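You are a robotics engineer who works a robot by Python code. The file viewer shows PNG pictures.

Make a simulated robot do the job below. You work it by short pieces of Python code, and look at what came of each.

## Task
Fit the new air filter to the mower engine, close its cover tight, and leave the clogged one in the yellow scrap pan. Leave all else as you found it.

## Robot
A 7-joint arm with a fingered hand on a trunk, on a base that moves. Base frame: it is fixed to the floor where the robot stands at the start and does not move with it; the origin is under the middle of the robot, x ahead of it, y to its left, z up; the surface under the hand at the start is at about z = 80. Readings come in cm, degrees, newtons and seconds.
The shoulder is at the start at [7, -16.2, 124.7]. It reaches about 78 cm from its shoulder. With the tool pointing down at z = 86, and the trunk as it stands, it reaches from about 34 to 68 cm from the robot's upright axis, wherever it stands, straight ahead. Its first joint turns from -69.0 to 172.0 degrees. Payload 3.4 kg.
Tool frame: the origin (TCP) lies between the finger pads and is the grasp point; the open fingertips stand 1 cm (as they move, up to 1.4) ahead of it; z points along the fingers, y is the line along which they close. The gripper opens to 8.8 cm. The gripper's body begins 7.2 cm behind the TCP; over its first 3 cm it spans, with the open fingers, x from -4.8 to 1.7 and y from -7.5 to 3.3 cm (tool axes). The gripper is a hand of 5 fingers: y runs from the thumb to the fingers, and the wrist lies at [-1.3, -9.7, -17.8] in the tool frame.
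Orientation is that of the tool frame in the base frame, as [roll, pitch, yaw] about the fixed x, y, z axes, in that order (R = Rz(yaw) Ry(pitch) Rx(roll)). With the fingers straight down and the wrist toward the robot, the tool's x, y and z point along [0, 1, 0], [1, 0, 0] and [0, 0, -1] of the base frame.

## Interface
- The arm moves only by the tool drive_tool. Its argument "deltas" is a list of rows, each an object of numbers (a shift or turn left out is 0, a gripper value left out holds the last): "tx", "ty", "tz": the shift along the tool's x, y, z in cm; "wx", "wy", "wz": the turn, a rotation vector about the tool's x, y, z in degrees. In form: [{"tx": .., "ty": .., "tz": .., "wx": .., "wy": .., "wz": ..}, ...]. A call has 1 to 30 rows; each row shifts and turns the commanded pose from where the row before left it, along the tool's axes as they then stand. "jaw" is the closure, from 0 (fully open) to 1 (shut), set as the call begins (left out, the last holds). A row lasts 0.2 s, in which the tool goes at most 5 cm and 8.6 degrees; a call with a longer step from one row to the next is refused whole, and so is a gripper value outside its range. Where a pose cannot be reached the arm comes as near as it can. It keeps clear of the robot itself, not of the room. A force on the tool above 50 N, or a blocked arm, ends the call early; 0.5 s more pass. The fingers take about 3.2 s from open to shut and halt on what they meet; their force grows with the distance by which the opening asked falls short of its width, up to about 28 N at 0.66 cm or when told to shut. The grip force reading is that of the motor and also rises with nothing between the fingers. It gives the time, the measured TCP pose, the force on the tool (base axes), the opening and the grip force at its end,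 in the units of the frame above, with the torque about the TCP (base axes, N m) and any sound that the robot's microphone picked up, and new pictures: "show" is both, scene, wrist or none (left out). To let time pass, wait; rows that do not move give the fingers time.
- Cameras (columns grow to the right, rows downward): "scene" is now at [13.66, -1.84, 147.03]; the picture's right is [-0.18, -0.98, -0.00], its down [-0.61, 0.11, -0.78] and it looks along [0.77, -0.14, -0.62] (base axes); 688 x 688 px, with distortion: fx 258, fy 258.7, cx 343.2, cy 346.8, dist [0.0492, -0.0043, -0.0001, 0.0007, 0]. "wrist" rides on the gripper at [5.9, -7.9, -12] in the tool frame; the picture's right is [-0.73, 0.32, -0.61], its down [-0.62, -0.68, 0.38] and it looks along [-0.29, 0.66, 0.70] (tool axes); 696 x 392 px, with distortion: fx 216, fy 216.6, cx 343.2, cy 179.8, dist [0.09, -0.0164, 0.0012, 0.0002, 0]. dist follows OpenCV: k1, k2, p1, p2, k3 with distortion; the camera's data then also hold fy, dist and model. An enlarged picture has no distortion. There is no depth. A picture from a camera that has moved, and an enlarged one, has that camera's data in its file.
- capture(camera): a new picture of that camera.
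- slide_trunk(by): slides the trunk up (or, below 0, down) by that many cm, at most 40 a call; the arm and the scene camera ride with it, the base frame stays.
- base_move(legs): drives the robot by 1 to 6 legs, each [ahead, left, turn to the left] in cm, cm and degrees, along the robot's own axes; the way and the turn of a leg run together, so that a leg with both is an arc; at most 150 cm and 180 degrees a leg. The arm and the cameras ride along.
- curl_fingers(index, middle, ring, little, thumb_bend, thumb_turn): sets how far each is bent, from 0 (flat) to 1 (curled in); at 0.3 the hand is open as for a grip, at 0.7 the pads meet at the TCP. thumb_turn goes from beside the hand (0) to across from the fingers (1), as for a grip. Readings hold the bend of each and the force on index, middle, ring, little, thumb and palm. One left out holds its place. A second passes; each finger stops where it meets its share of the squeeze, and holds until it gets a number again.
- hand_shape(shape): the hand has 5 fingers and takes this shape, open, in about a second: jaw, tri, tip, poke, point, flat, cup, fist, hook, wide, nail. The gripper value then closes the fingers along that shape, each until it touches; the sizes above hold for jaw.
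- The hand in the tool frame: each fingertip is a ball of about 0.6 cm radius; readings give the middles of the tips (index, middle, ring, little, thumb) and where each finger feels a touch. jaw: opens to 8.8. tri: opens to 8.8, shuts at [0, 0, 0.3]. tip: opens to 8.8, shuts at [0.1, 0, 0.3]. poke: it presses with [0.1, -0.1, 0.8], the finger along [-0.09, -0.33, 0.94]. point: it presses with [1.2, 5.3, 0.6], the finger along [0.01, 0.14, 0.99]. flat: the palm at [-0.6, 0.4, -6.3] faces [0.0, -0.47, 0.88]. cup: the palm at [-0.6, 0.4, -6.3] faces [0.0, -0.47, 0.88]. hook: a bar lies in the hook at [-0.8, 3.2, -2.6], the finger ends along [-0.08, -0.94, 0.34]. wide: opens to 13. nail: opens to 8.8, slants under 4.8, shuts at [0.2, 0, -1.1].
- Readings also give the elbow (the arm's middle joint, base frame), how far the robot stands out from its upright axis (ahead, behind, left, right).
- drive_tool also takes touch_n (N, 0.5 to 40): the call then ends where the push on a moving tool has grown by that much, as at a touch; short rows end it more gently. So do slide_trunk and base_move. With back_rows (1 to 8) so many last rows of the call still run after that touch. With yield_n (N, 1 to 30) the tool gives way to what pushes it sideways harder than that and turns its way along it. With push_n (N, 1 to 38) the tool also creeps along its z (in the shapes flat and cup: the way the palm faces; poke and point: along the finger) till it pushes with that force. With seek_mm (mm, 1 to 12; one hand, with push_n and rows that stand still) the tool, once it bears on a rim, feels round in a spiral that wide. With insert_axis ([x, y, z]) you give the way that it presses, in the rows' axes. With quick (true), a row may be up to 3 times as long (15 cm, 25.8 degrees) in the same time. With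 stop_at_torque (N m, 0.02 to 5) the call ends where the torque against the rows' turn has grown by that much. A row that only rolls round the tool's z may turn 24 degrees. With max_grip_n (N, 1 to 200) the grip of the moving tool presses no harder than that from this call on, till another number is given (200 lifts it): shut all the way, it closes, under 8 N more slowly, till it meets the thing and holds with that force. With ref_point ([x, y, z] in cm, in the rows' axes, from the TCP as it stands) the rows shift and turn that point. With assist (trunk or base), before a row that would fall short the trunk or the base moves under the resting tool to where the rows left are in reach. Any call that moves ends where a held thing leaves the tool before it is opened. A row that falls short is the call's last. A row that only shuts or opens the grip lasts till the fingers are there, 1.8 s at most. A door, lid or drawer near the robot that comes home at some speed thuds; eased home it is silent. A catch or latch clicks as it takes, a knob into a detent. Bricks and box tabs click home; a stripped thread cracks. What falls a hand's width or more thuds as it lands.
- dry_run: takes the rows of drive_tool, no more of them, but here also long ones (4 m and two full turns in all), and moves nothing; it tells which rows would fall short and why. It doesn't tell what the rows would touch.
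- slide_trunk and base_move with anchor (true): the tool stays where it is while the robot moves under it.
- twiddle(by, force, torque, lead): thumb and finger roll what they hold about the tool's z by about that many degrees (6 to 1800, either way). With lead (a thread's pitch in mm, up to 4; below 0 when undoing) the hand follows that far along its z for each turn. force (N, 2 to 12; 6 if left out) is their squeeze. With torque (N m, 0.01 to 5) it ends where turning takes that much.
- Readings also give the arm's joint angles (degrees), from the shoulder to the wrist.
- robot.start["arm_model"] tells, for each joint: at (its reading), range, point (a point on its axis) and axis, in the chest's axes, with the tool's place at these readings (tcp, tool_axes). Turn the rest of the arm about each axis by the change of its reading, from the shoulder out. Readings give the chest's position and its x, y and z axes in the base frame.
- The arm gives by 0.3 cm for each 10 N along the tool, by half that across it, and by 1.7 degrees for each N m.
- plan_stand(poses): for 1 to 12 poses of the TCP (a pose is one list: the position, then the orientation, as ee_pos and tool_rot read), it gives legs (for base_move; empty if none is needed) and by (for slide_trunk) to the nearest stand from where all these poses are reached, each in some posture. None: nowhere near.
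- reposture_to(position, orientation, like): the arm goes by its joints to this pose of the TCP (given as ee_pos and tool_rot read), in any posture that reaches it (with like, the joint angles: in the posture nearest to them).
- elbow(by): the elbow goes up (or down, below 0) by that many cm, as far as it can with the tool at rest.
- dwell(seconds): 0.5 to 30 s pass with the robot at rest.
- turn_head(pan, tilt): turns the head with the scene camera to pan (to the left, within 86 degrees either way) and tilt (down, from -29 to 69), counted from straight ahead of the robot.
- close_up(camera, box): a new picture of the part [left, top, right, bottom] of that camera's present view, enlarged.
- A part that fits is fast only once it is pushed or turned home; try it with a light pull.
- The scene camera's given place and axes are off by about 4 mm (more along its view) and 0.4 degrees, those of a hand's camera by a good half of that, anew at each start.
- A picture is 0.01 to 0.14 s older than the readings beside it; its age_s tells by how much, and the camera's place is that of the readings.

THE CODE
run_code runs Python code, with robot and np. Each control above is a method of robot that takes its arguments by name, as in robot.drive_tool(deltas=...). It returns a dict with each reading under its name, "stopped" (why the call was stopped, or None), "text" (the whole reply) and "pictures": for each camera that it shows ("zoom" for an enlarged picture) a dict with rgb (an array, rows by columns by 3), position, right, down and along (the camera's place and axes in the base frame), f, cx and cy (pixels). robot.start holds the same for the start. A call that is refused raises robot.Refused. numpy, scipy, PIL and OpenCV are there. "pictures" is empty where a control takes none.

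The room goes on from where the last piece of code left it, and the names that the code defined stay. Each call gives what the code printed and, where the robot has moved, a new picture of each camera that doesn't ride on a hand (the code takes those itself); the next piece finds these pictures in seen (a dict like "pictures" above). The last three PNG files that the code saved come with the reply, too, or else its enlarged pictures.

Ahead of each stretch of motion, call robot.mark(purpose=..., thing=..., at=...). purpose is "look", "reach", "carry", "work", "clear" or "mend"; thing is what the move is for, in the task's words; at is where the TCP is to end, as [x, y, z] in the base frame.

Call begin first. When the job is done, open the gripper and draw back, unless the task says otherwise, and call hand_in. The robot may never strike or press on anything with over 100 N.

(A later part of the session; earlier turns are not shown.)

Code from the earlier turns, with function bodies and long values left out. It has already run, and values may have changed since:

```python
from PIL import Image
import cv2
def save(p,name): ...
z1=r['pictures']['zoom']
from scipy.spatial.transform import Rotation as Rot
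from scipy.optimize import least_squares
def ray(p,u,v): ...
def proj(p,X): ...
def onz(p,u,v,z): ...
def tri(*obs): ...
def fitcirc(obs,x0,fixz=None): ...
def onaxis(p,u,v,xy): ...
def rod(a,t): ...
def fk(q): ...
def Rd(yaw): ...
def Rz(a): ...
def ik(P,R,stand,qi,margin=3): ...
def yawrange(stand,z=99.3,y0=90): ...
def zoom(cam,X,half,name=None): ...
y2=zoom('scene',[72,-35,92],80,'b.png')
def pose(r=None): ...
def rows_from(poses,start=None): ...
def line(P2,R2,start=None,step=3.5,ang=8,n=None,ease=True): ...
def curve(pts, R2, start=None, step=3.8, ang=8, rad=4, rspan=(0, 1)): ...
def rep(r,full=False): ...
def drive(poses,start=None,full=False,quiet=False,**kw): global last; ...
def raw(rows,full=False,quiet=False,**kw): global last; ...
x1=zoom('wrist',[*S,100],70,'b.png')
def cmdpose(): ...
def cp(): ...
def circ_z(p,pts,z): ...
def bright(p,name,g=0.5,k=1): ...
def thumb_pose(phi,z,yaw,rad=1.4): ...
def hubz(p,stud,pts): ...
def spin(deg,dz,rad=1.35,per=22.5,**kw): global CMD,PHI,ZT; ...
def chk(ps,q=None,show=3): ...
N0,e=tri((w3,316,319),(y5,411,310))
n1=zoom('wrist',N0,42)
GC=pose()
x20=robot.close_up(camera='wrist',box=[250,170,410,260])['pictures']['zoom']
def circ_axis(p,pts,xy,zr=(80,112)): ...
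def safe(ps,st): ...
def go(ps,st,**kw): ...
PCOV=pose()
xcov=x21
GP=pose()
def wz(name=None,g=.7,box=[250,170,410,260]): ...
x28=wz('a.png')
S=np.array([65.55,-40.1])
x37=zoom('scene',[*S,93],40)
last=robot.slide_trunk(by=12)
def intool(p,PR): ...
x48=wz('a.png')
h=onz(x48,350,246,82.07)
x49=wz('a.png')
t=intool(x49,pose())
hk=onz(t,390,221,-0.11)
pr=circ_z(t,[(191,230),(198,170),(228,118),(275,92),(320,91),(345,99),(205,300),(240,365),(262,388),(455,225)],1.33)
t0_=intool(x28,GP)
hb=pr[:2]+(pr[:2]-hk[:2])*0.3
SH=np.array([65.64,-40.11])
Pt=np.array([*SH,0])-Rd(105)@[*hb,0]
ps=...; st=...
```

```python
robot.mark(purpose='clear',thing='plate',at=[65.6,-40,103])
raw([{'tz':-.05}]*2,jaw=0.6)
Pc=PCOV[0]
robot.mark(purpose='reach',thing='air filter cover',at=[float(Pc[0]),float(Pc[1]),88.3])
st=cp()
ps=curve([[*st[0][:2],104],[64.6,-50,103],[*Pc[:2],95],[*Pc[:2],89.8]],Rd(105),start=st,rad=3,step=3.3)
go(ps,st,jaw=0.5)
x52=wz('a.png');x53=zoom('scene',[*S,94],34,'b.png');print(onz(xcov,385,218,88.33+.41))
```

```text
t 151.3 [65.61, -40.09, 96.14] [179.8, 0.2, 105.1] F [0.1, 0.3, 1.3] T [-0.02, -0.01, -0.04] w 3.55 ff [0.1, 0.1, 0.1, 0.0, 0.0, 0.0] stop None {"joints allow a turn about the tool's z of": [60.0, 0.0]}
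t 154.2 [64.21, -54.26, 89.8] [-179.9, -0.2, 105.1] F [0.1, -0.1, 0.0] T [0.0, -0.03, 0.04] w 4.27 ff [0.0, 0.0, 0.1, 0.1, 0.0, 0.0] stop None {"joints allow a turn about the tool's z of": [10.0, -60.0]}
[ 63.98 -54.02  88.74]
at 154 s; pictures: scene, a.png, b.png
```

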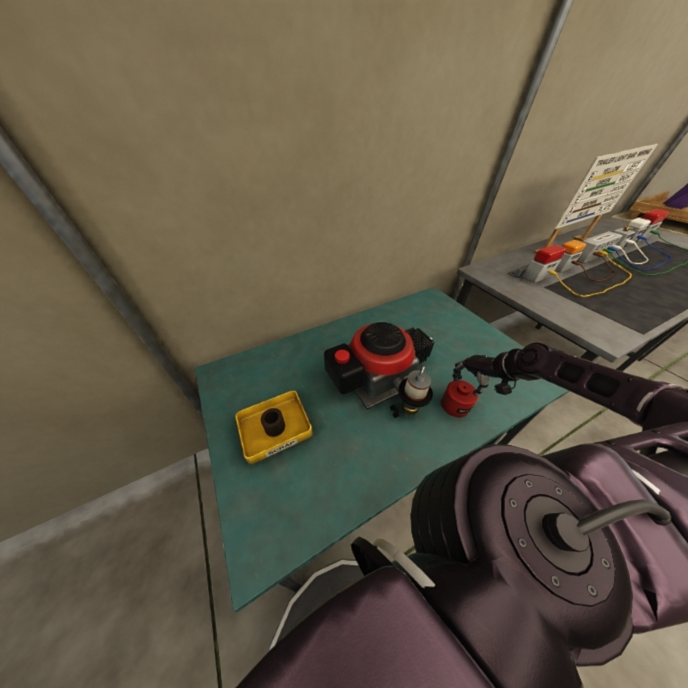

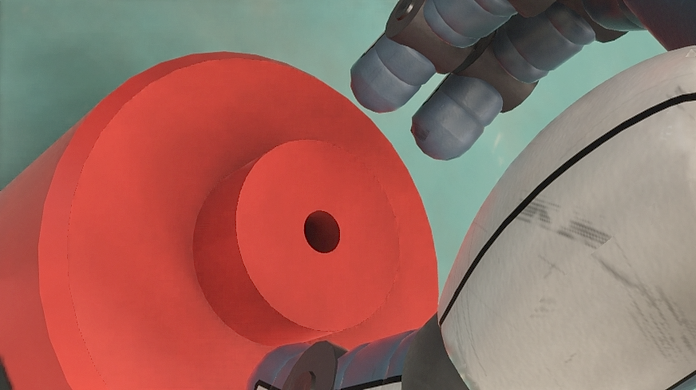

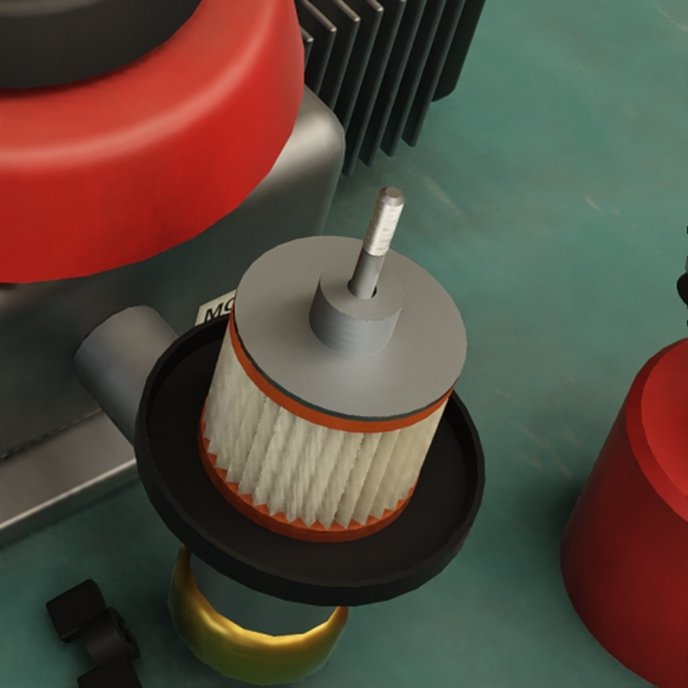

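```python
h=onz(x52,322,232,88.74);print(h)
st=cp()
go(line([*(h+Rd(105)@[0.03,0,0])[:2],88.3],Rd(105),start=st,n=3),st)
raw([{}]*5,jaw=1,max_grip_n=12,full=True);G3=pose();xg3=wz()
robot.mark(purpose='carry',thing='air filter cover back onto the engine',at=[65.6,-40.07,97.9])
st=cp();go(line(st[0]+[0,0,2],st[1],start=st,n=2),st)
x54=wz('a.png')
if min(last['finger forces'][i] for i in (0,1,4))>2:
    st=cp()
    ps=curve([[*st[0][:2],110.6],[65.6,-40.07,110.6],[65.6,-40.07,109.3]],Rd(105),start=st,rad=5,step=2.8)
    go(ps,st)
    x55=wz('b.png');x56=zoom('scene',[*S,100],50,'c.png')
```

```text
[ 63.93 -54.14  88.74]
t 155.4 [63.91, -54.18, 88.31] [-179.9, -0.2, 105.1] F [0.2, 0.2, -0.1] T [-0.02, 0.0, -0.03] w 4.27 ff [0.0, 0.2, 0.1, 0.0, 0.0, 0.1] stop None {"joints allow a turn about the tool's z of": [0.0, -50.0]}
time: 157.3
ee_pos: [63.91, -54.2, 88.32]
tool_rot: [-179.9, -0.2, 105.1]
wrist_force: [0.0, 0.9, -0.4]
mean force: [-0.11, 0.01, 0.26]
ft_torque: [0.03, 0.0, 0.0]
grip_width: 2.49
gripper_force: 8.3
bend: [0.59, 0.6, 1.0, 1.0, 0.58, 1.0]
finger forces: [4.7, 3.2, 0.1, 0.1, 7.8, 0.1]
fingertips: [[0.65, 1.79, 0.25], [-0.74, 1.75, 0.28], [-2.09, -0.65, -5.33], [-3.05, -0.66, -5.7], [-0.04, -1.99, 0.18]]
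touch: [[0.68, 1.47, 0.27], [-0.55, 1.23, 0.32], -, -, [0.01, -1.52, 0.13]]
joint angles: [104.6, 122.8, -130.8, 86.0, 109.9, -28.9, -40.9]
elbow: [32.67, -52.58, 119.23]
joints allow a turn about the tool's z of: [0.0, -50.0]
t 158.2 [63.87, -54.23, 90.37] [-179.9, -0.2, 105.1] F [0.4, 0.0, -0.9] T [0.02, -0.03, -0.01] w 2.39 ff [5.9, 4.5, 0.1, 0.0, 10.0, 0.0] stop None {'touch': [[0.71, 1.57, 0.28], [-0.62, 1.29, 0.31], None, None, [0.04, -1.57, 0.15]], "joints allow a turn about the tool's z of": [0.0, -60.0]}
t 161.4 [65.69, -40.03, 109.27] [-179.9, -0.2, 105.1] F [-0.7, -0.2, -2.0] T [0.0, -0.02, 0.03] w 2.37 ff [6.2, 4.7, 0.0, 0.0, 10.5, 0.0] stop None {'touch': [[0.69, 1.51, 0.43], [-0.51, 1.29, 0.25], None, None, [0.1, -1.59, 0.26]], "joints allow a turn about the tool's z of": [190.0, -70.0]}
at 161 s; pictures: scene, a.png, b.png, c.png
```

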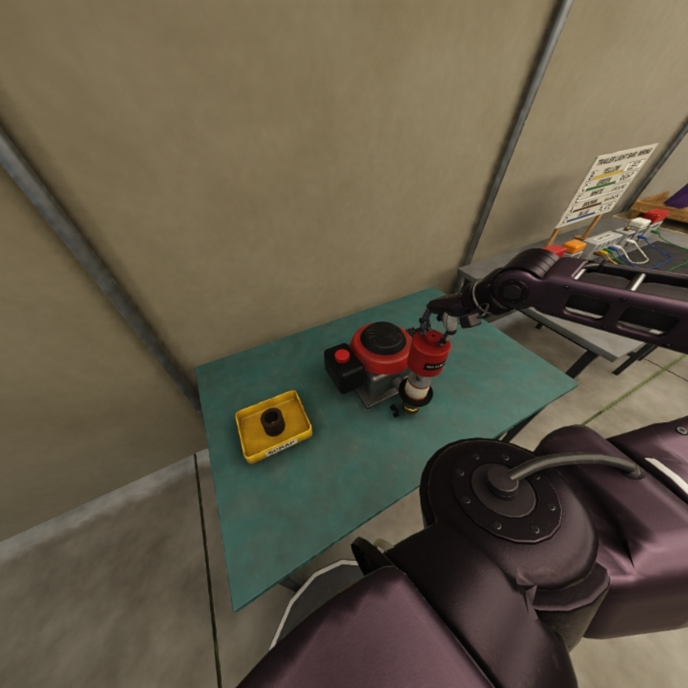

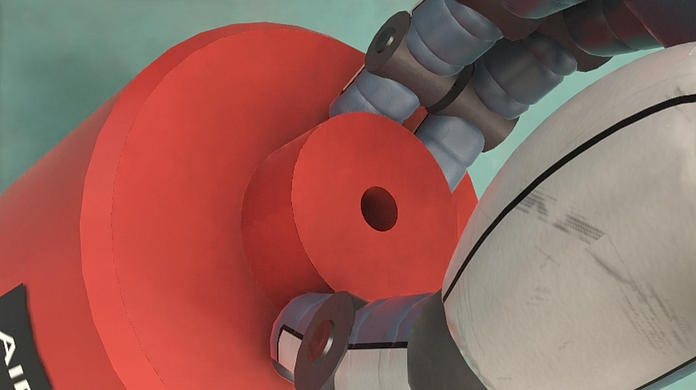

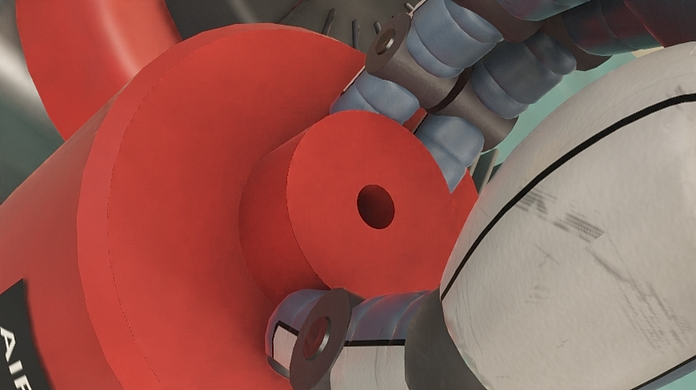

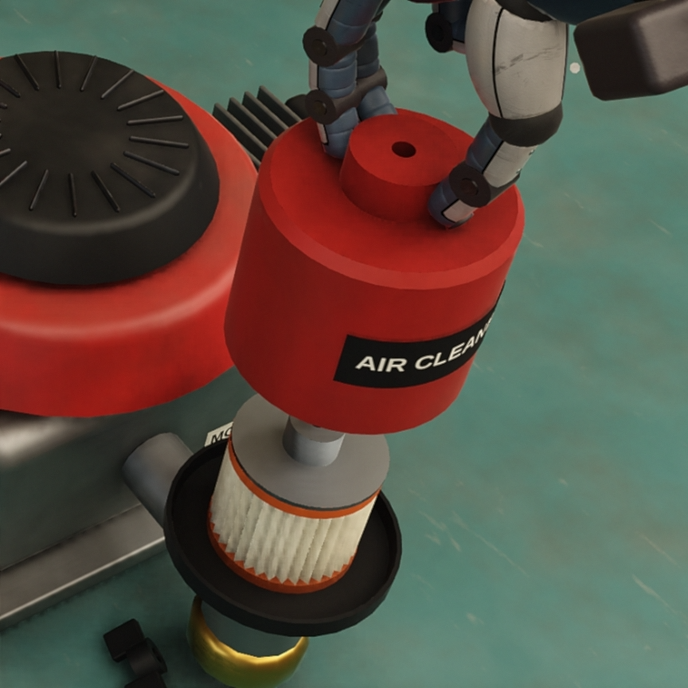

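```python
h0=onz(x20,386,214,98.35);ht=onz(intool(x55,pose()),376,207,-0.42);print(h0,ht)
SH=np.array([65.62,-40.08])
Pt=np.array([*SH,0])-Rd(105)@[*ht[:2],0];print(Pt)
st=cp();go(line(Pt+[0,0,102.2],Rd(105),start=st,step=1.5),st)
x56=zoom('scene',[*S,97],40,'c.png');x55=wz('b.png');print(pose()[0]+pose()[1]@ht)
```

```text
[ 65.58 -40.05  98.35] [ 0.27 -0.35 -0.42]
[ 66.03 -40.25   0.  ]
t 162.9 [65.88, -40.36, 102.09] [-179.9, -0.2, 105.1] F [-0.3, 0.1, -0.2] T [-0.02, 0.0, -0.04] w 2.42 ff [6.4, 5.5, 0.0, 0.1, 11.5, 0.1] stop None {'touch': [[0.71, 1.51, 0.37], [-0.63, 1.36, 0.3], None, None, [0.06, -1.43, 0.17]], "joints allow a turn about the tool's z of": [60.0, 0.0]}
[ 65.47 -40.19 102.51]
at 163 s; pictures: scene, c.png, b.png
```

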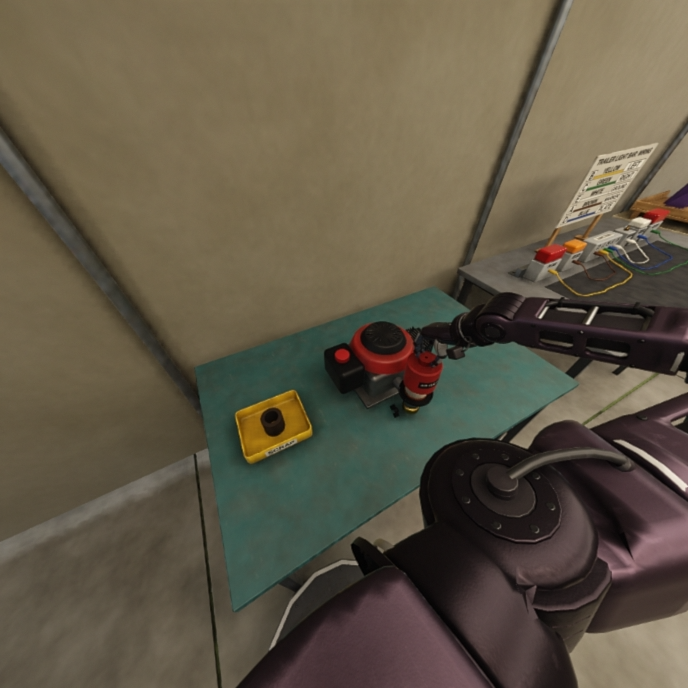

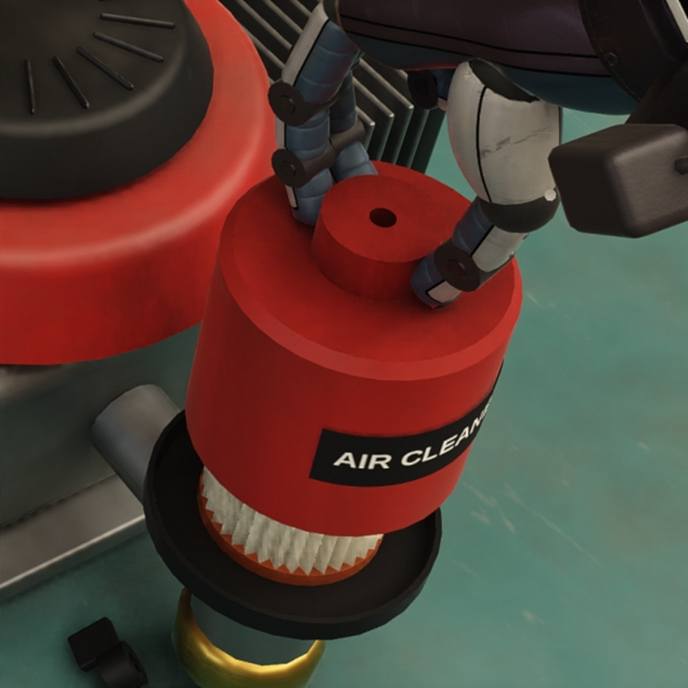

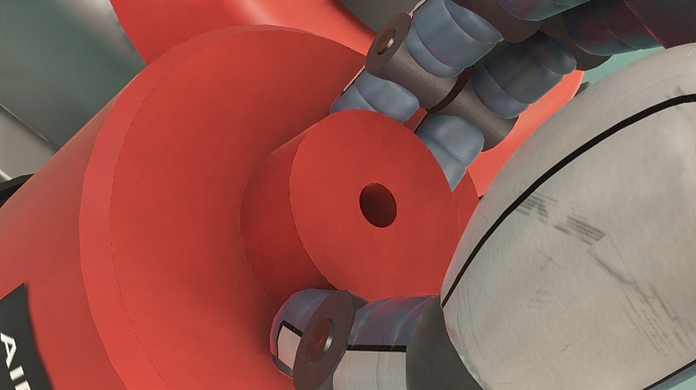

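```python
TW=intool(x20,GC);print(TW['position'],intool(x55,pose())['position'])
print('hole tool',onz(TW,386,214,-0.42),onz(TW,378,205,-0.42),'world',onz(x55,378,205,102.51))
ro=circ_z(x56,[(143,495),(160,560),(205,600),(280,618),(350,612),(410,580),(440,520)],90.5);print('rim',ro)
print('hole',onz(x56,382,217,102.51),'top',circ_z(x56,[(232,250),(250,300),(300,343),(370,363),(440,355),(495,325),(513,280),(265,182)],100.95),'skirt',circ_z(x56,[(186,415),(205,468),(245,505),(300,528),(360,535),(420,520),(452,495)],102.51-8.89))
```

```text
[  5.83  -7.91 -12.03] [  5.74  -7.87 -12.04]
hole tool [ 0.02  0.   -0.42] [ 0.21  0.05 -0.42] world [ 65.92 -40.22 102.51]
rim [ 65.34 -39.3    4.41   0.25]
hole [ 65.55 -39.76 102.51] top [ 65.48 -39.69   3.65   0.16] skirt [ 65.56 -40.06   4.02   0.06]
at 163 s; pictures: none, as the robot has not moved
```

```python
st=cp();Pt=np.array([65.58,-40.14,0])
go(line(Pt+[0,0,101.9],Rd(105),start=st,n=2)+[(Pt+[0,0,101.85],Rd(105))],st)
e=np.array([65.59,-40.17])-pose()[0][:2];print(e);Pt[:2]+=0.6*e
st=cp()
drive(line(Pt+[0,0,100.4],Rd(105),start=(Pt+[0,0,101.85],Rd(105)),n=8,ease=False),start=st,touch_n=3.5)
if not last['stopped']:
    st=cp();ps=line(Pt+[0,0,99.3],Rd(105),start=st,n=3,ease=False);ps+=line(Pt+[0,0,97.5],Rd(105),start=ps[-1],n=10,ease=False)
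    drive(ps,start=st,touch_n=4)
x56=zoom('scene',[*S,95],36,'c.png');x55=wz('b.png')
```

```text
t 164.0 [65.47, -40.2, 101.88] [-179.9, -0.2, 105.1] F [0.7, 0.2, -1.0] T [-0.02, 0.01, 0.01] w 2.43 ff [6.4, 5.4, 0.0, 0.0, 11.4, 0.1] stop None {'touch': [[0.7, 1.5, 0.36], [-0.66, 1.41, 0.28], None, None, [0.05, -1.5, 0.17]], "joints allow a turn about the tool's z of": [60.0, 0.0]}
[0.12 0.03]
t 166.1 [65.87, -40.18, 100.51] [-179.9, -0.2, 105.1] F [-0.6, -1.5, -1.0] T [0.02, -0.01, 0.0] w 2.51 ff [5.7, 4.6, 0.1, 0.1, 12.0, 0.0] stop None {'touch': [[0.69, 1.34, 0.28], [-0.72, 1.26, 0.24], None, None, [0.04, -1.64, 0.19]], "joints allow a turn about the tool's z of": [60.0, 0.0]}
t 168.2 [65.68, -40.25, 98.84] [-179.9, -0.2, 105.1] F [-1.1, -2.4, -1.5] T [0.0, 0.01, 0.01] w 2.33 ff [6.0, 4.1, 0.0, 0.1, 11.6, 0.0] stop stopped in row 8: the force on the tool changed by as much as was asked; the commanded pose now lies on the row's line, as far along as the tool got {'touch': [[0.74, 1.47, 0.24], [-0.62, 1.38, 0.29], None, None, [0.07, -1.61, 0.27]], "joints allow a turn about the tool's z of": [60.0, 0.0], 'stopped in row 8': "the force on the tool changed by as much as was asked; the commanded pose now lies on the row's line, as far along as the tool got"}
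at 168 s; pictures: scene, c.png, b.png
```

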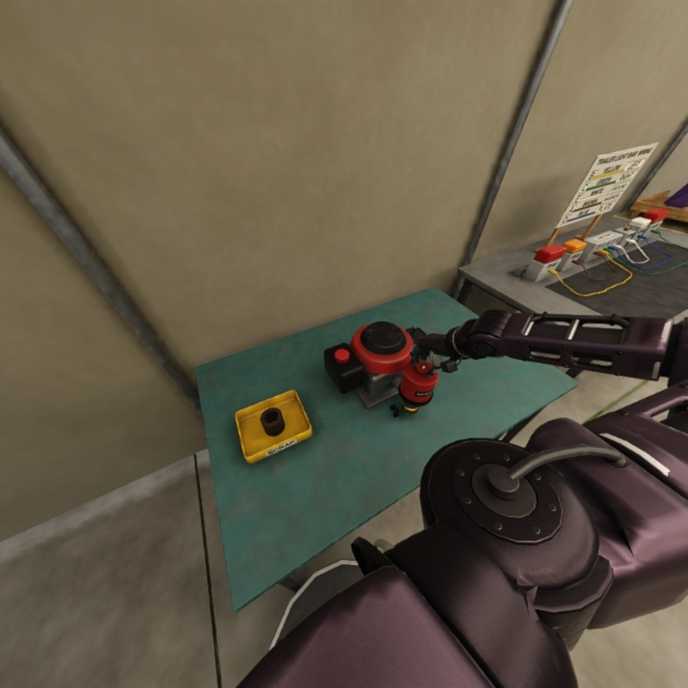

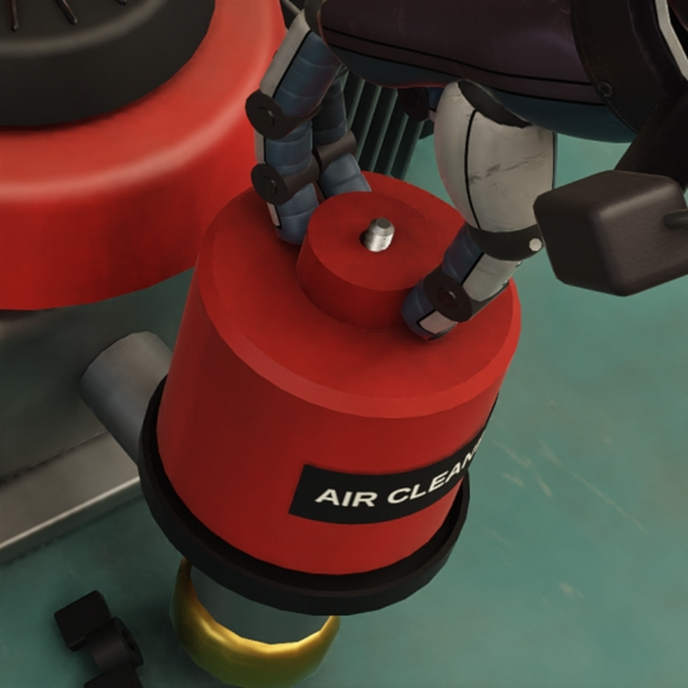

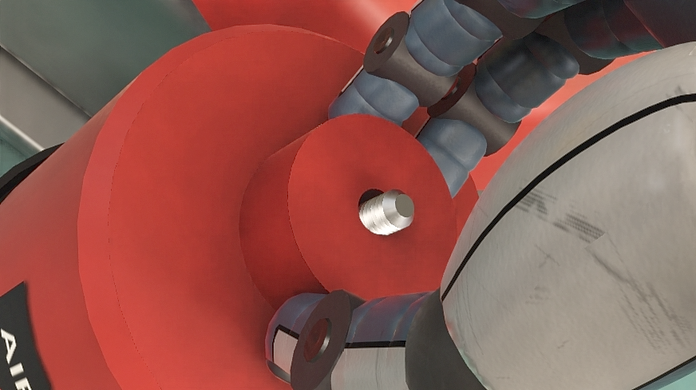

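```python
st=cp();print(st[0])
ps=line([65.6,-40.27,98.6],Rd(105),start=st,n=1);ps+=line([65.6,-40.27,97.4],Rd(105),start=ps[-1],n=7,ease=False)
drive(ps,start=st,touch_n=5)
x56=zoom('scene',[*S,95],36,'c.png');x55=wz('b.png')
n3=zoom('scene',N0,14);bright(n3,'a.png',.45,1.5)
```

```text
[ 65.65 -40.11  99.01]
t 170.3 [65.67, -40.29, 97.91] [-179.9, -0.2, 105.1] F [-0.1, -0.2, 0.8] T [-0.02, 0.01, 0.0] w 2.37 ff [6.6, 4.7, 0.1, 0.1, 11.5, 0.0] stop stopped in row 8: the force on the tool changed by as much as was asked; the commanded pose now lies on the row's line, as far along as the tool got {'touch': [[0.78, 1.49, 0.37], [-0.61, 1.28, 0.32], None, None, [0.06, -1.6, 0.24]], "joints allow a turn about the tool's z of": [60.0, 0.0], 'stopped in row 8': "the force on the tool changed by as much as was asked; the commanded pose now lies on the row's line, as far along as the tool got"}
at 170 s; pictures: scene, c.png, b.png, a.png
```

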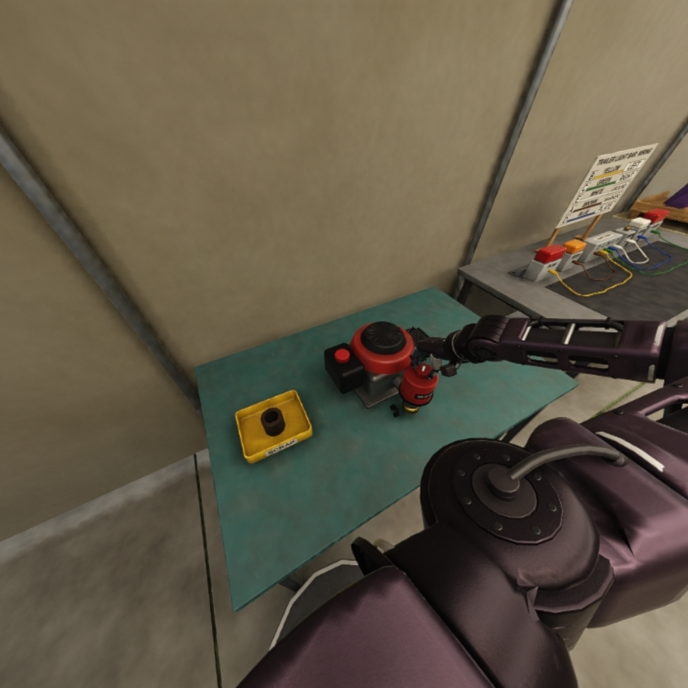

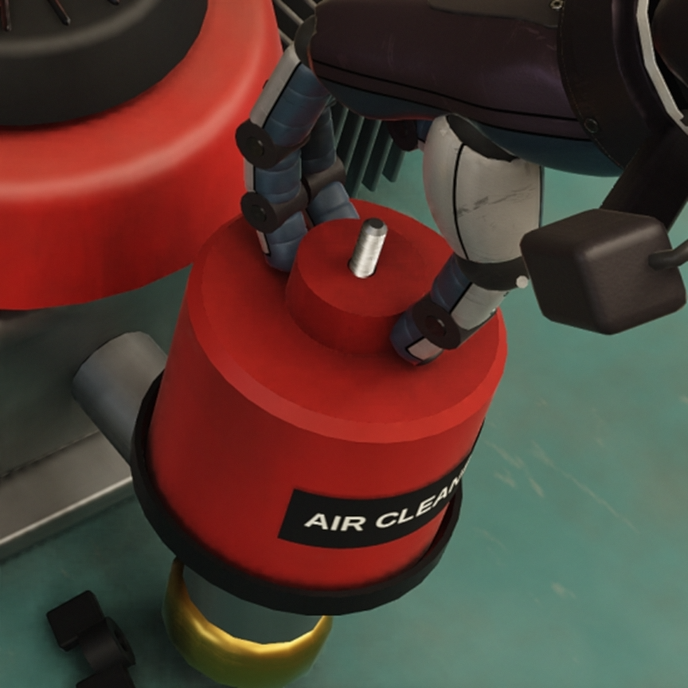

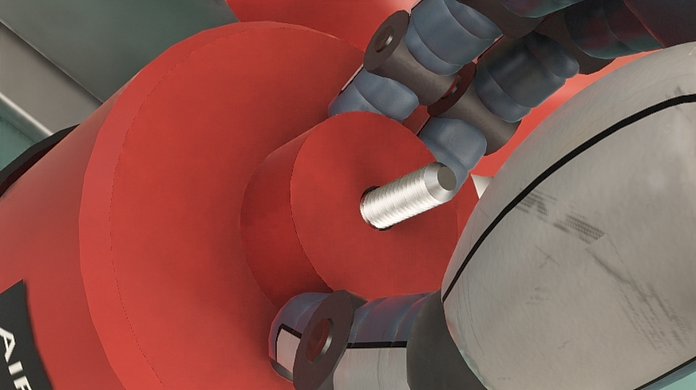

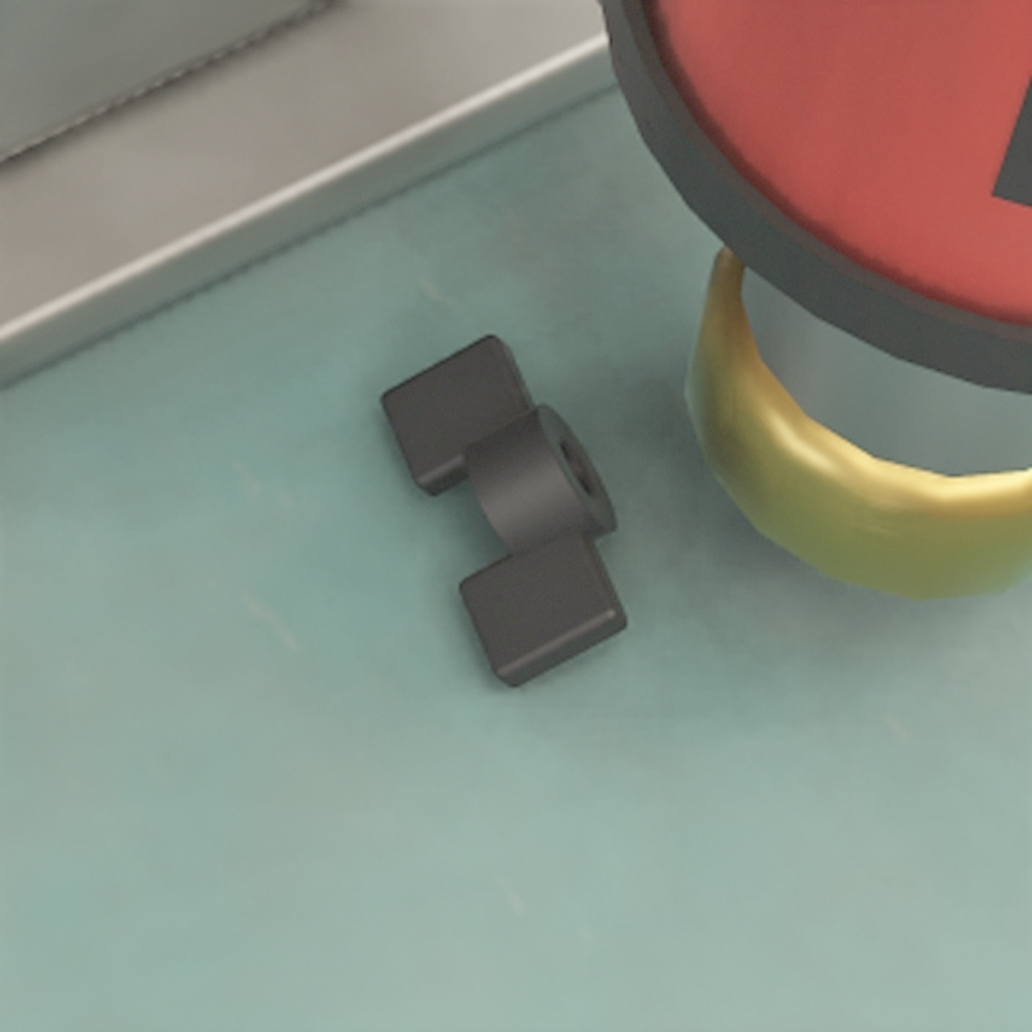

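```python
from scipy.spatial import ConvexHull
sph=np.array([[np.cos(a)*np.cos(b),np.sin(a)*np.cos(b),np.sin(b)] for a in np.linspace(0,np.pi/2,3) for b in np.linspace(0,np.pi/2,3)])
def nutparts(d):
    r,h,xi,xo,t,z0,z1=d;a=np.linspace(0,2*np.pi,32,endpoint=False);rr=.08
    parts=[np.array([[r*np.cos(k),r*np.sin(k),z] for k in a for z in (0,h)])]
    for s in (1,-1):
        c=np.array([s*(xi+xo)/2,0,(z0+z1)/2]);hs=np.array([(xo-xi)/2,t/2,(z1-z0)/2])-rr
        parts.append(np.vstack([c+np.array([i,j,k])*(hs+rr*sph) for i in(1,-1) for j in(1,-1) for k in(1,-1)]))
    return parts
def pj(p,X):
    X=X-np.array(p['position']);z=X@np.array(p['along'])
    return np.stack([p['cx']+p['f']*(X@np.array(p['right']))/z,p['cy']+p['f']*(X@np.array(p['down']))/z],1)
def hulls(p,P,R,d):
    out=[]
    for q in nutparts(d):
        u=pj(p,q@R.T+P);out.append((u,ConvexHull(u)))
    return out
def sd(p,P,R,d,pts):
    return np.min([(pts@h.equations[:,:2].T+h.equations[:,2]).max(1) for u,h in hulls(p,P,R,d)],0)
def overlay(p,P,R,d,name,g=.5,k=2,extra=None):
    im=cv2.resize((255*(p['rgb']/255.)**g).astype(np.uint8),None,fx=k,fy=k)
    for u,h in hulls(p,P,R,d): cv2.polylines(im,[(u[h.vertices]*k).astype(np.int32)],True,(255,255,0),1)
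    if extra is not None:
        for u in extra: cv2.circle(im,tuple(int(v*k) for v in u),2,(0,255,255),-1)
    Image.fromarray(im).save(name)
def contour(p,seed,thr=0.09):
    im=cv2.GaussianBlur(p['rgb'].astype(np.float32),(0,0),1.2)
    m=((im[...,1]-im[...,0])/(im[...,1]+im[...,0]+10)<thr*.6).astype(np.uint8)
    nn,lab=cv2.connectedComponents(m);m=(lab==lab[seed[1],seed[0]]).astype(np.uint8)
    c=max(cv2.findContours(m,cv2.RETR_EXTERNAL,cv2.CHAIN_APPROX_NONE)[0],key=len)[:,0].astype(float)
    return c[::4]
c1=contour(n1,(380,215));c3=contour(n3,(345,330));print(len(c1),len(c3))
D=np.array([.8,1.0,.55,1.95,.5,.4,1.9])
def Rn(yaw,roll,pitch=0): return Rot.from_euler('xyz',[roll,pitch,yaw],degrees=True).as_matrix()
def lie(x,d):
    R=Rn(x[2],x[3]);zs=[(q@R.T)[:,2].min() for q in nutparts(d)]
    return np.array([x[0],x[1],80-min(zs)]),R,zs[0]-zs[1]
def res(x):
    d=x[6:];P,R,e=lie(x,d)
    return np.r_[sd(n1,P,R,d,c1),sd(n3,P+[x[4],x[5],0],R,d,c3),30*e,3*(d-D)]
s=least_squares(res,np.r_[66.2,-36.4,5,-120,0,0.4,D],loss='soft_l1');print(s.x,np.abs(s.fun).mean())
DN=s.x[6:];PN,RN,e=lie(s.x,DN);print(PN,RN,e)
overlay(n1,PN,RN,DN,'a.png',extra=c1);overlay(n3,PN+[s.x[4],s.x[5],0],RN,DN,'b.png',k=1,extra=c3)
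```

```text
185 164
[  66.38  -36.42   -2.34 -124.15   -0.18    0.23    0.85    0.81    0.62
    1.86   -0.01    0.03    1.59] 1.441898313160825
[ 66.38 -36.42  81.15] [[ 1.   -0.02  0.03]
 [-0.04 -0.56  0.83]
 [ 0.   -0.83 -0.56]] -0.1921680562986664
at 170 s; pictures: a.png, b.png
```

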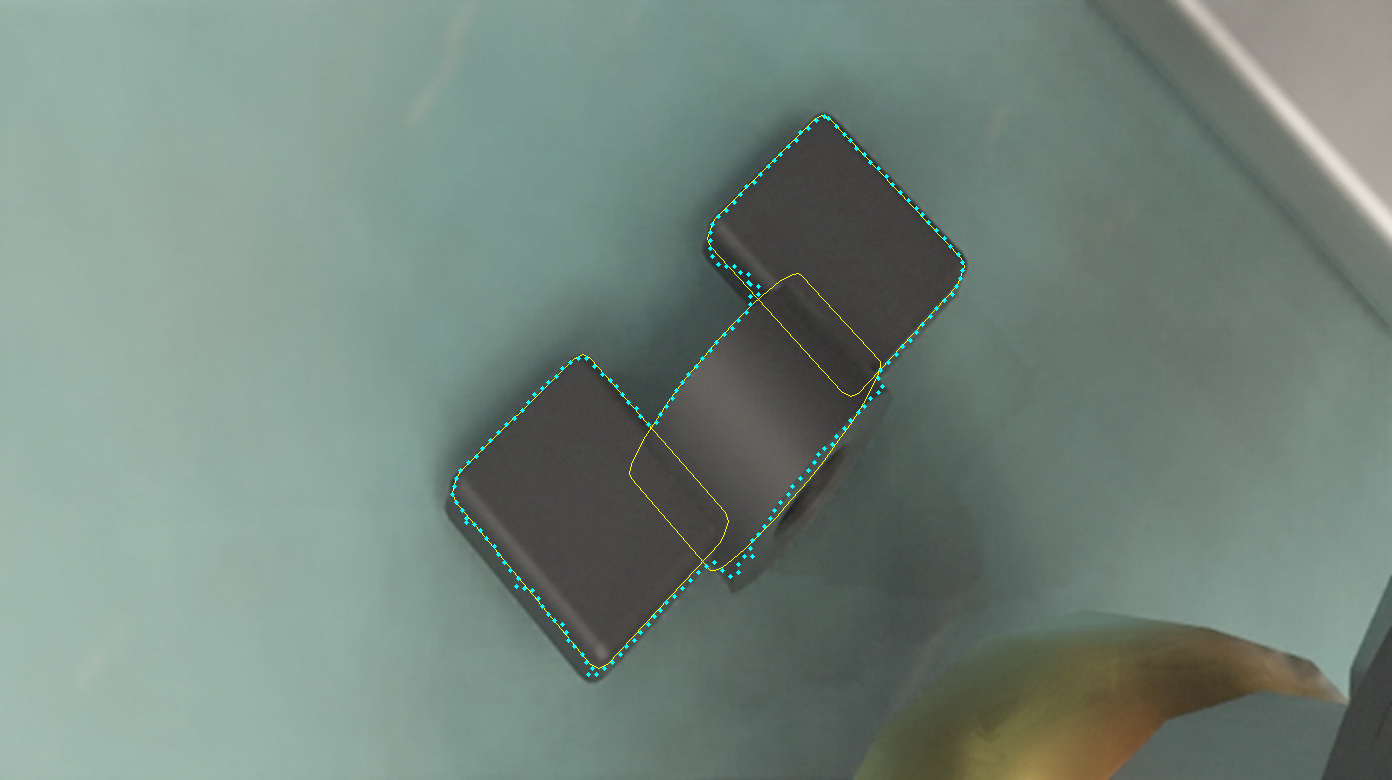

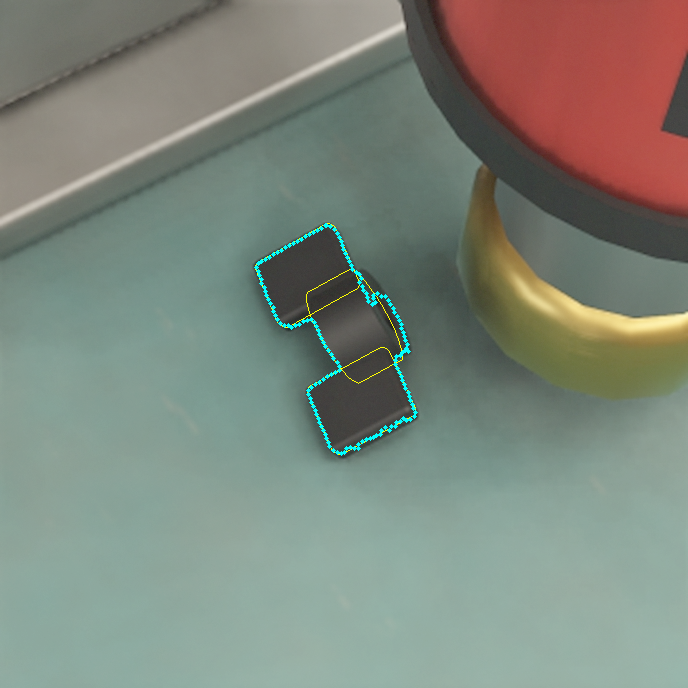

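```python
c1=np.array([(823,113),(765,165),(710,222),(703,250),(730,284),(720,337),(680,388),(620,392),(582,354),(520,410),(452,480),(446,508),(520,600),(592,682),(655,628),(735,592),(800,536),(860,462),(890,398),(925,327),(967,268),(900,190)])/2
cx1=np.array([(447,355),(460,322),(505,292),(555,266),(620,307),(672,345),(705,353),(740,388),(760,440),(798,443),(855,480),(908,520),(895,565),(860,575),(495,397),(535,450),(545,515),(575,550),(610,562),(670,549),(735,558)])/2
c3=np.array([(380,400),(435,362),(493,335),(520,372),(545,404),(580,445),(607,495),(617,530),(612,578),(627,622),(570,658),(513,686),(480,643),(459,588),(485,566),(490,525),(432,495),(400,450)])/1.5
def res(x):
    d=x[9:];P,R,e=lie(x,d)
    return np.r_[sd(n1,P,R,d,c1),sd(n3,P+[x[4],x[5],0],R,d,c3),sd(x1,np.array([x[6],x[7],98.35]),Rn(x[8],0),d,cx1),30*e,3*(d-D)]
s=least_squares(res,np.r_[66.2,-36.4,0,-120,0,0.4,65.5,-40.25,102,D],loss='soft_l1');print(s.x,np.abs(s.fun).mean())
DN=s.x[9:];PN,RN,e=lie(s.x,DN);print(PN,RN,e)
overlay(n1,PN,RN,DN,'a.png',extra=c1);overlay(x1,np.array([s.x[6],s.x[7],98.35]),Rn(s.x[8],0),DN,'b.png',extra=cx1)
print('bowl',circ_axis(x53,[(170,585),(180,640),(215,670),(270,684),(320,668),(345,630)],np.array([65.3,-39.7]),(78,90)))
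print('pipe end',tri((x53,115,335),(x37,118,352)),'plate edge',onz(n3,0,258,80),onz(n3,405,58,80))
print('tank',tri((y2,146,446),(z1,140,432)),tri((y2,133,358),(z1,133,344)),tri((y2,232,325),(z1,240,308)))
```

```text
[  66.34  -36.62   -2.42 -123.24   -0.17    0.25   65.5   -40.24  102.63
    0.79    1.05    0.62    1.88    0.48    0.23    1.81] 0.6601711833747048
[ 66.34 -36.62  81.23] [[ 1.   -0.02  0.04]
 [-0.04 -0.55  0.84]
 [ 0.   -0.84 -0.55]] -0.07384310787304482
bowl (82.36, array([ 65.31, -39.7 ,   2.41,   0.06]))
pipe end (array([ 72.42, -38.08,  86.34]), [0.04, 0.04]) plate edge [ 69.61 -30.85  80.  ] [ 71.51 -39.33  80.  ]
tank (array([ 73.27, -22.27,  84.39]), [0.09, 0.09]) (array([ 78.03, -22.79,  87.69]), [0.02, 0.02]) (array([ 75.68, -28.76,  91.78]), [0.03, 0.03])
at 170 s; pictures: a.png, b.png
```

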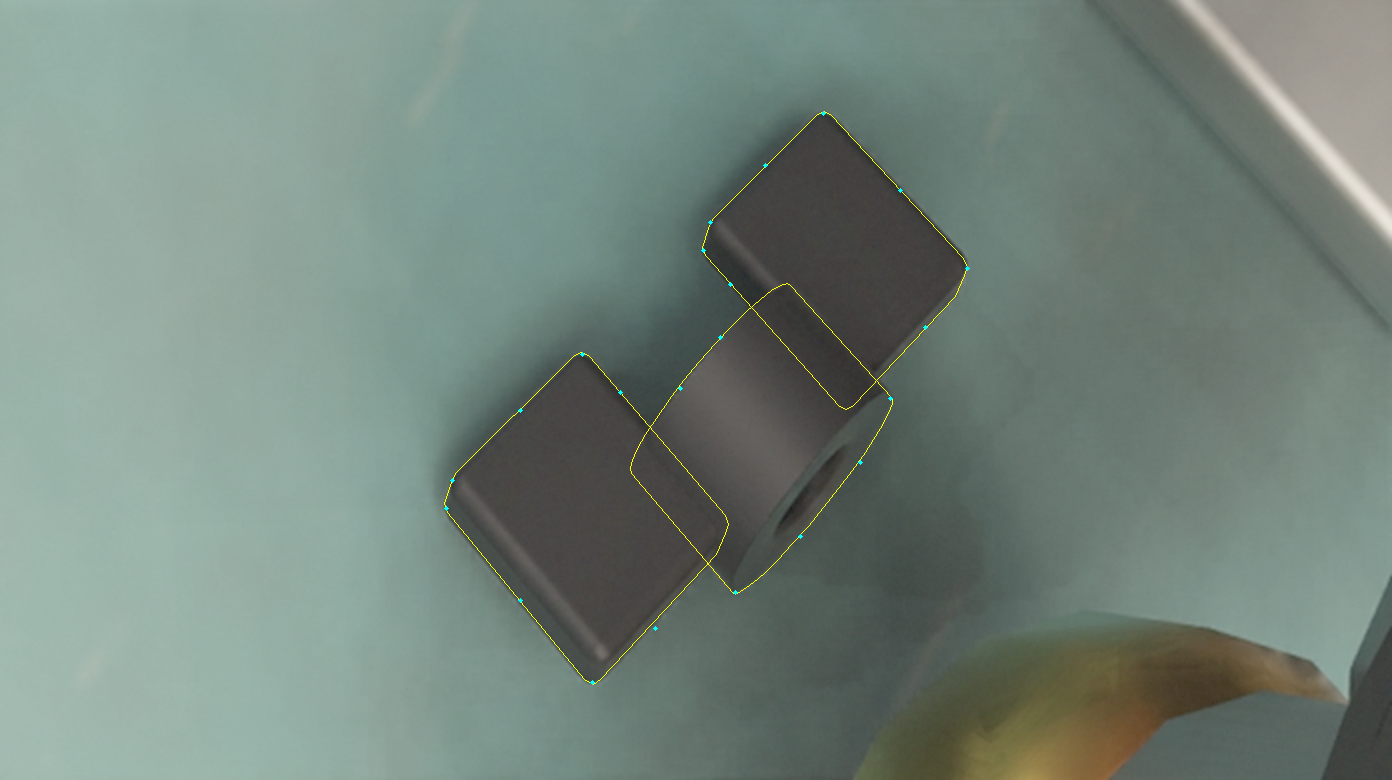

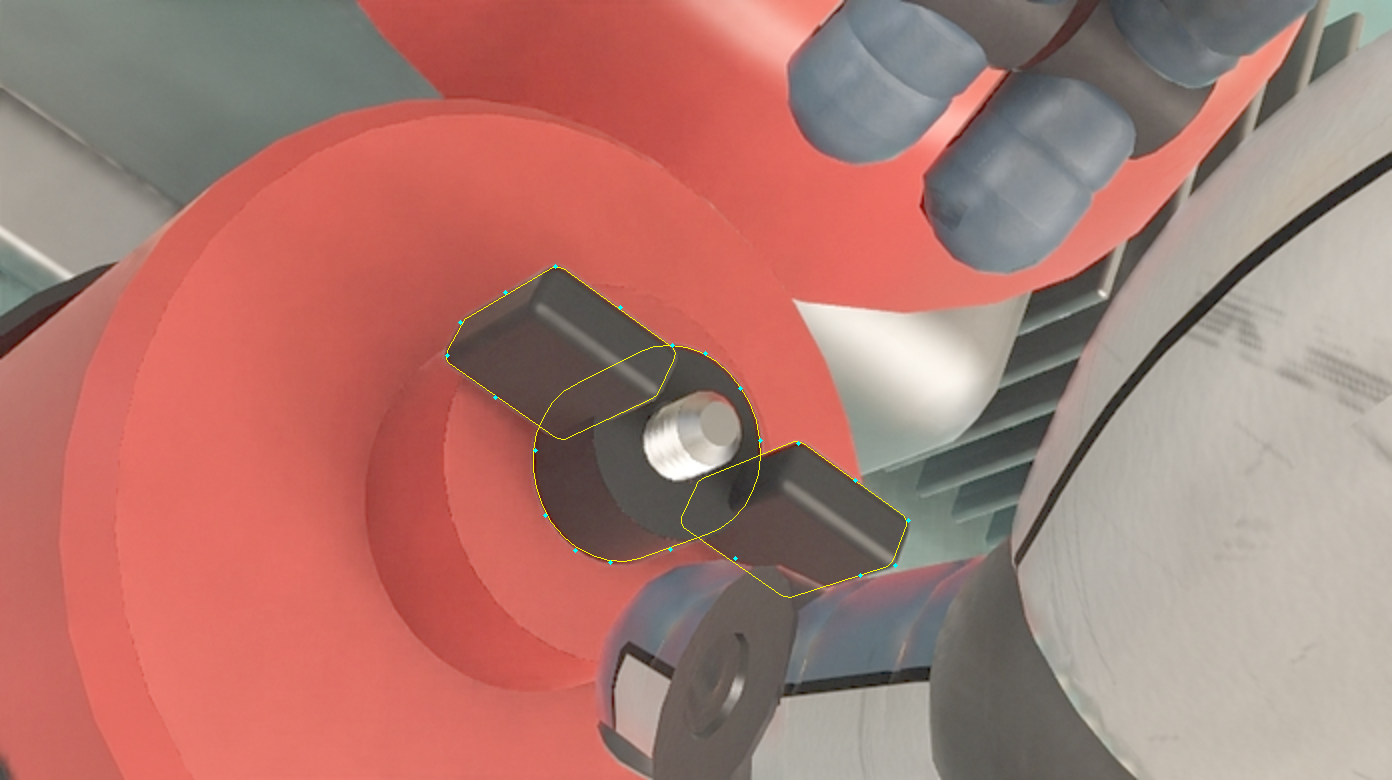

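```python
def Ry(a): return Rot.from_euler('y',a,degrees=True).as_matrix()
def Rx(a): return Rot.from_euler('x',a,degrees=True).as_matrix()
st=cp();qn=np.array(last['joint angles']);print(qn)
G=PN+RN@[0,0,1.08];print(G)
for tau in (40,45,50):
    Rp=Rd(87.6)@Ry(-tau);Pp=G-Rp@[0.1,0,0.27]
    ps=line([65.6,-40.2,103],st[1],start=st)
    ps+=curve([[65,-28,103],Pp+[-1.5,9,9]],Rp,start=ps[-1],rad=5)
    ps+=line(Pp,Rp,start=ps[-1],step=4)
    print(tau,len(ps),robot.dry_run(deltas=rows_from(ps,st))['text'].split('\n')[0]);q=chk(ps)
    for psi in (60,87.6):
        p2=line(Pp+[-1.5,9,9],Rp,start=ps[-1],step=6)
        p2+=curve([[65,-28,101]],Rd(87.6),start=p2[-1],ang=15,step=8)
        p2+=curve([[65.5,-35,104],[65.6,-40.1,104]],Rd(psi)@Ry(123.2-tau),start=p2[-1],ang=15,step=8)
        p2+=line([65.6,-40.1,100],p2[-1][1],start=p2[-1],n=1)
        sub=ps[1::3]+[ps[-1]]+p2
        print('   psi',psi,robot.dry_run(deltas=rows_from(sub,st))['text'].split('\n')[0]);chk(p2,q)
```

```text
[ 70.9 118.6 -99.5 121.2  65.7 -28.   27.8]
[ 66.38 -35.72  80.64]
40 16 would fall short: row 7, 11, 12, 13, 14, 15, 16 (row 7: joint 4, 6 at its end (1 is at the shoulder); short by 2.2 cm and 4.0 degrees; another posture of the arm reaches the last pose; with assist the robot looks for a place from which the rows are in reach)
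  min [-65.   99.5 -98.3 119.9  14.  -80.   20.4   0. ] 
  max [ 84.9 146.    5.1 143.   77.3 -30.3 129.9   7.6] 
  end [-65. 110.  -0. 120.  14. -63. 106.   8.] elbow [ 56. -43. 127.]
   psi 60 would fall short: row 4, 5, 6, 7, 8, 9, 10, 11 (row 4: joint 1, 6 at its end (1 is at the shoulder); short by 3.4 cm and 6.0 degrees; another posture of the arm reaches the last pose; with assist the robot looks for a place from which the rows are in reach)
  min [ -65.   116.4 -135.8  102.6  -34.6  -73.8  109.6    0. ] 
  max [121.9 146.    4.7 143.   42.1  26.4 171.    7.1] 
  end [ 122.  146. -136.  103.   -9.   26.  148.    0.] elbow [ 24. -48. 110.]
   psi 87.6 would fall short: row 4, 5, 6, 7, 8, 9, 10, 11 (row 4: joint 1, 6 at its end (1 is at the shoulder); short by 3.4 cm and 6.0 degrees; another posture of the arm reaches the last pose; with assist the robot looks for a place from which the rows are in reach)
  min [ -65.   116.4 -146.    77.6  -21.4  -73.8  109.6    0. ] 
  max [118.1 146.    4.7 143.   42.1  61.  157.9   7.1] 
  end [ 118.  122. -146.   78.    4.   61.  141.    0.] elbow [ 34. -52. 116.]
45 16 would fall short: row 7, 11, 12, 13, 14, 15, 16 (row 7: joint 4, 6 at its end (1 is at the shoulder); short by 3.3 cm and 7.0 degrees; another posture of the arm reaches the last pose; with assist the robot looks for a place from which the rows are in reach)
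  min [-65.   98.1 -94.9 120.4  16.  -80.   20.4   0. ] 
  max [ 74.1 146.    6.6 143.   77.3 -30.3 125.6   8.6] 
  end [-65. 112.  -0. 120.  16. -65. 104.   9.] elbow [ 56. -43. 127.]
   psi 60 would fall short: row 4, 5, 6, 7, 8, 9, 10, 11 (row 4: joint 1, 2, 6 at its end (1 is at the shoulder); short by 3.8 cm and 8.0 degrees; another posture of the arm reaches the last pose; with assist the robot looks for a place from which the rows are in reach)
  min [ -65.   118.5 -133.4  105.3  -33.8  -75.3  107.9    0. ] 
  max [120.4 146.    6.2 143.   45.2  23.1 171.    8. ] 
  end [ 120.  146. -133.  105.  -20.   23.  156.    0.] elbow [ 24. -48. 111.]
   psi 87.6 would fall short: row 4, 5, 6, 7, 8, 9, 10, 11 (row 4: joint 1, 2, 6 at its end (1 is at the shoulder); short by 3.8 cm and 8.0 degrees; another posture of the arm reaches the last pose; with assist the robot looks for a place from which the rows are in reach)
  min [ -65.   118.5 -142.9   80.7  -22.   -75.3  107.9    0. ] 
  max [109.5 146.    6.2 143.   45.2  57.5 159.1   8. ] 
  end [ 109.  119. -143.   81.    9.   57.  135.    0.] elbow [ 35. -52. 118.]
50 16 would fall short: row 6, 9, 10, 11, 12, 13, 14, 15, 16 (row 6: joint 4, 6 at its end (1 is at the shoulder); short by 0.6 cm and 1.0 degrees; another posture of the arm reaches the last pose; with assist the robot looks for a place from which the rows are in reach)
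  min [-65.   98.6 -94.9 120.9  17.9 -80.   20.4   0. ] 
  max [ 73.9 146.    8.  143.   77.3 -30.3 121.6   9.5] 
  end [-65. 114.  -0. 121.  18. -67. 102.  10.] elbow [ 57. -42. 127.]
   psi 60 would fall short: row 4, 5, 6, 7, 8, 9, 10, 11, 12 (row 4: joint 2, 6 at its end (1 is at the shoulder); short by 5.0 cm and 12.0 degrees; another posture of the arm reaches the last pose; with assist the robot looks for a place from which the rows are in reach)
  min [ -65.   120.5 -131.7  108.   -33.2  -76.5  106.2    0. ] 
  max [117.6 146.    7.4 143.   47.7  19.6 171.    9. ] 
  end [ 118.  145. -132.  108.  -28.   20.  163.    0.] elbow [ 24. -49. 112.]
   psi 87.6 would fall short: row 4, 5, 6, 7, 8, 9, 10, 11, 12 (row 4: joint 2, 6 at its end (1 is at the shoulder); short by 5.0 cm and 12.0 degrees; another posture of the arm reaches the last pose; with assist the robot looks for a place from which the rows are in reach)
  min [ -65.   114.9 -138.    83.9  -17.4  -76.5  106.2    0. ] 
  max [ 96.3 146.    7.4 143.   47.7  54.6 154.1   9. ] 
  end [  96.  115. -138.   84.   17.   55.  127.    0.] elbow [ 36. -53. 121.]
at 170 s; pictures: scene
```

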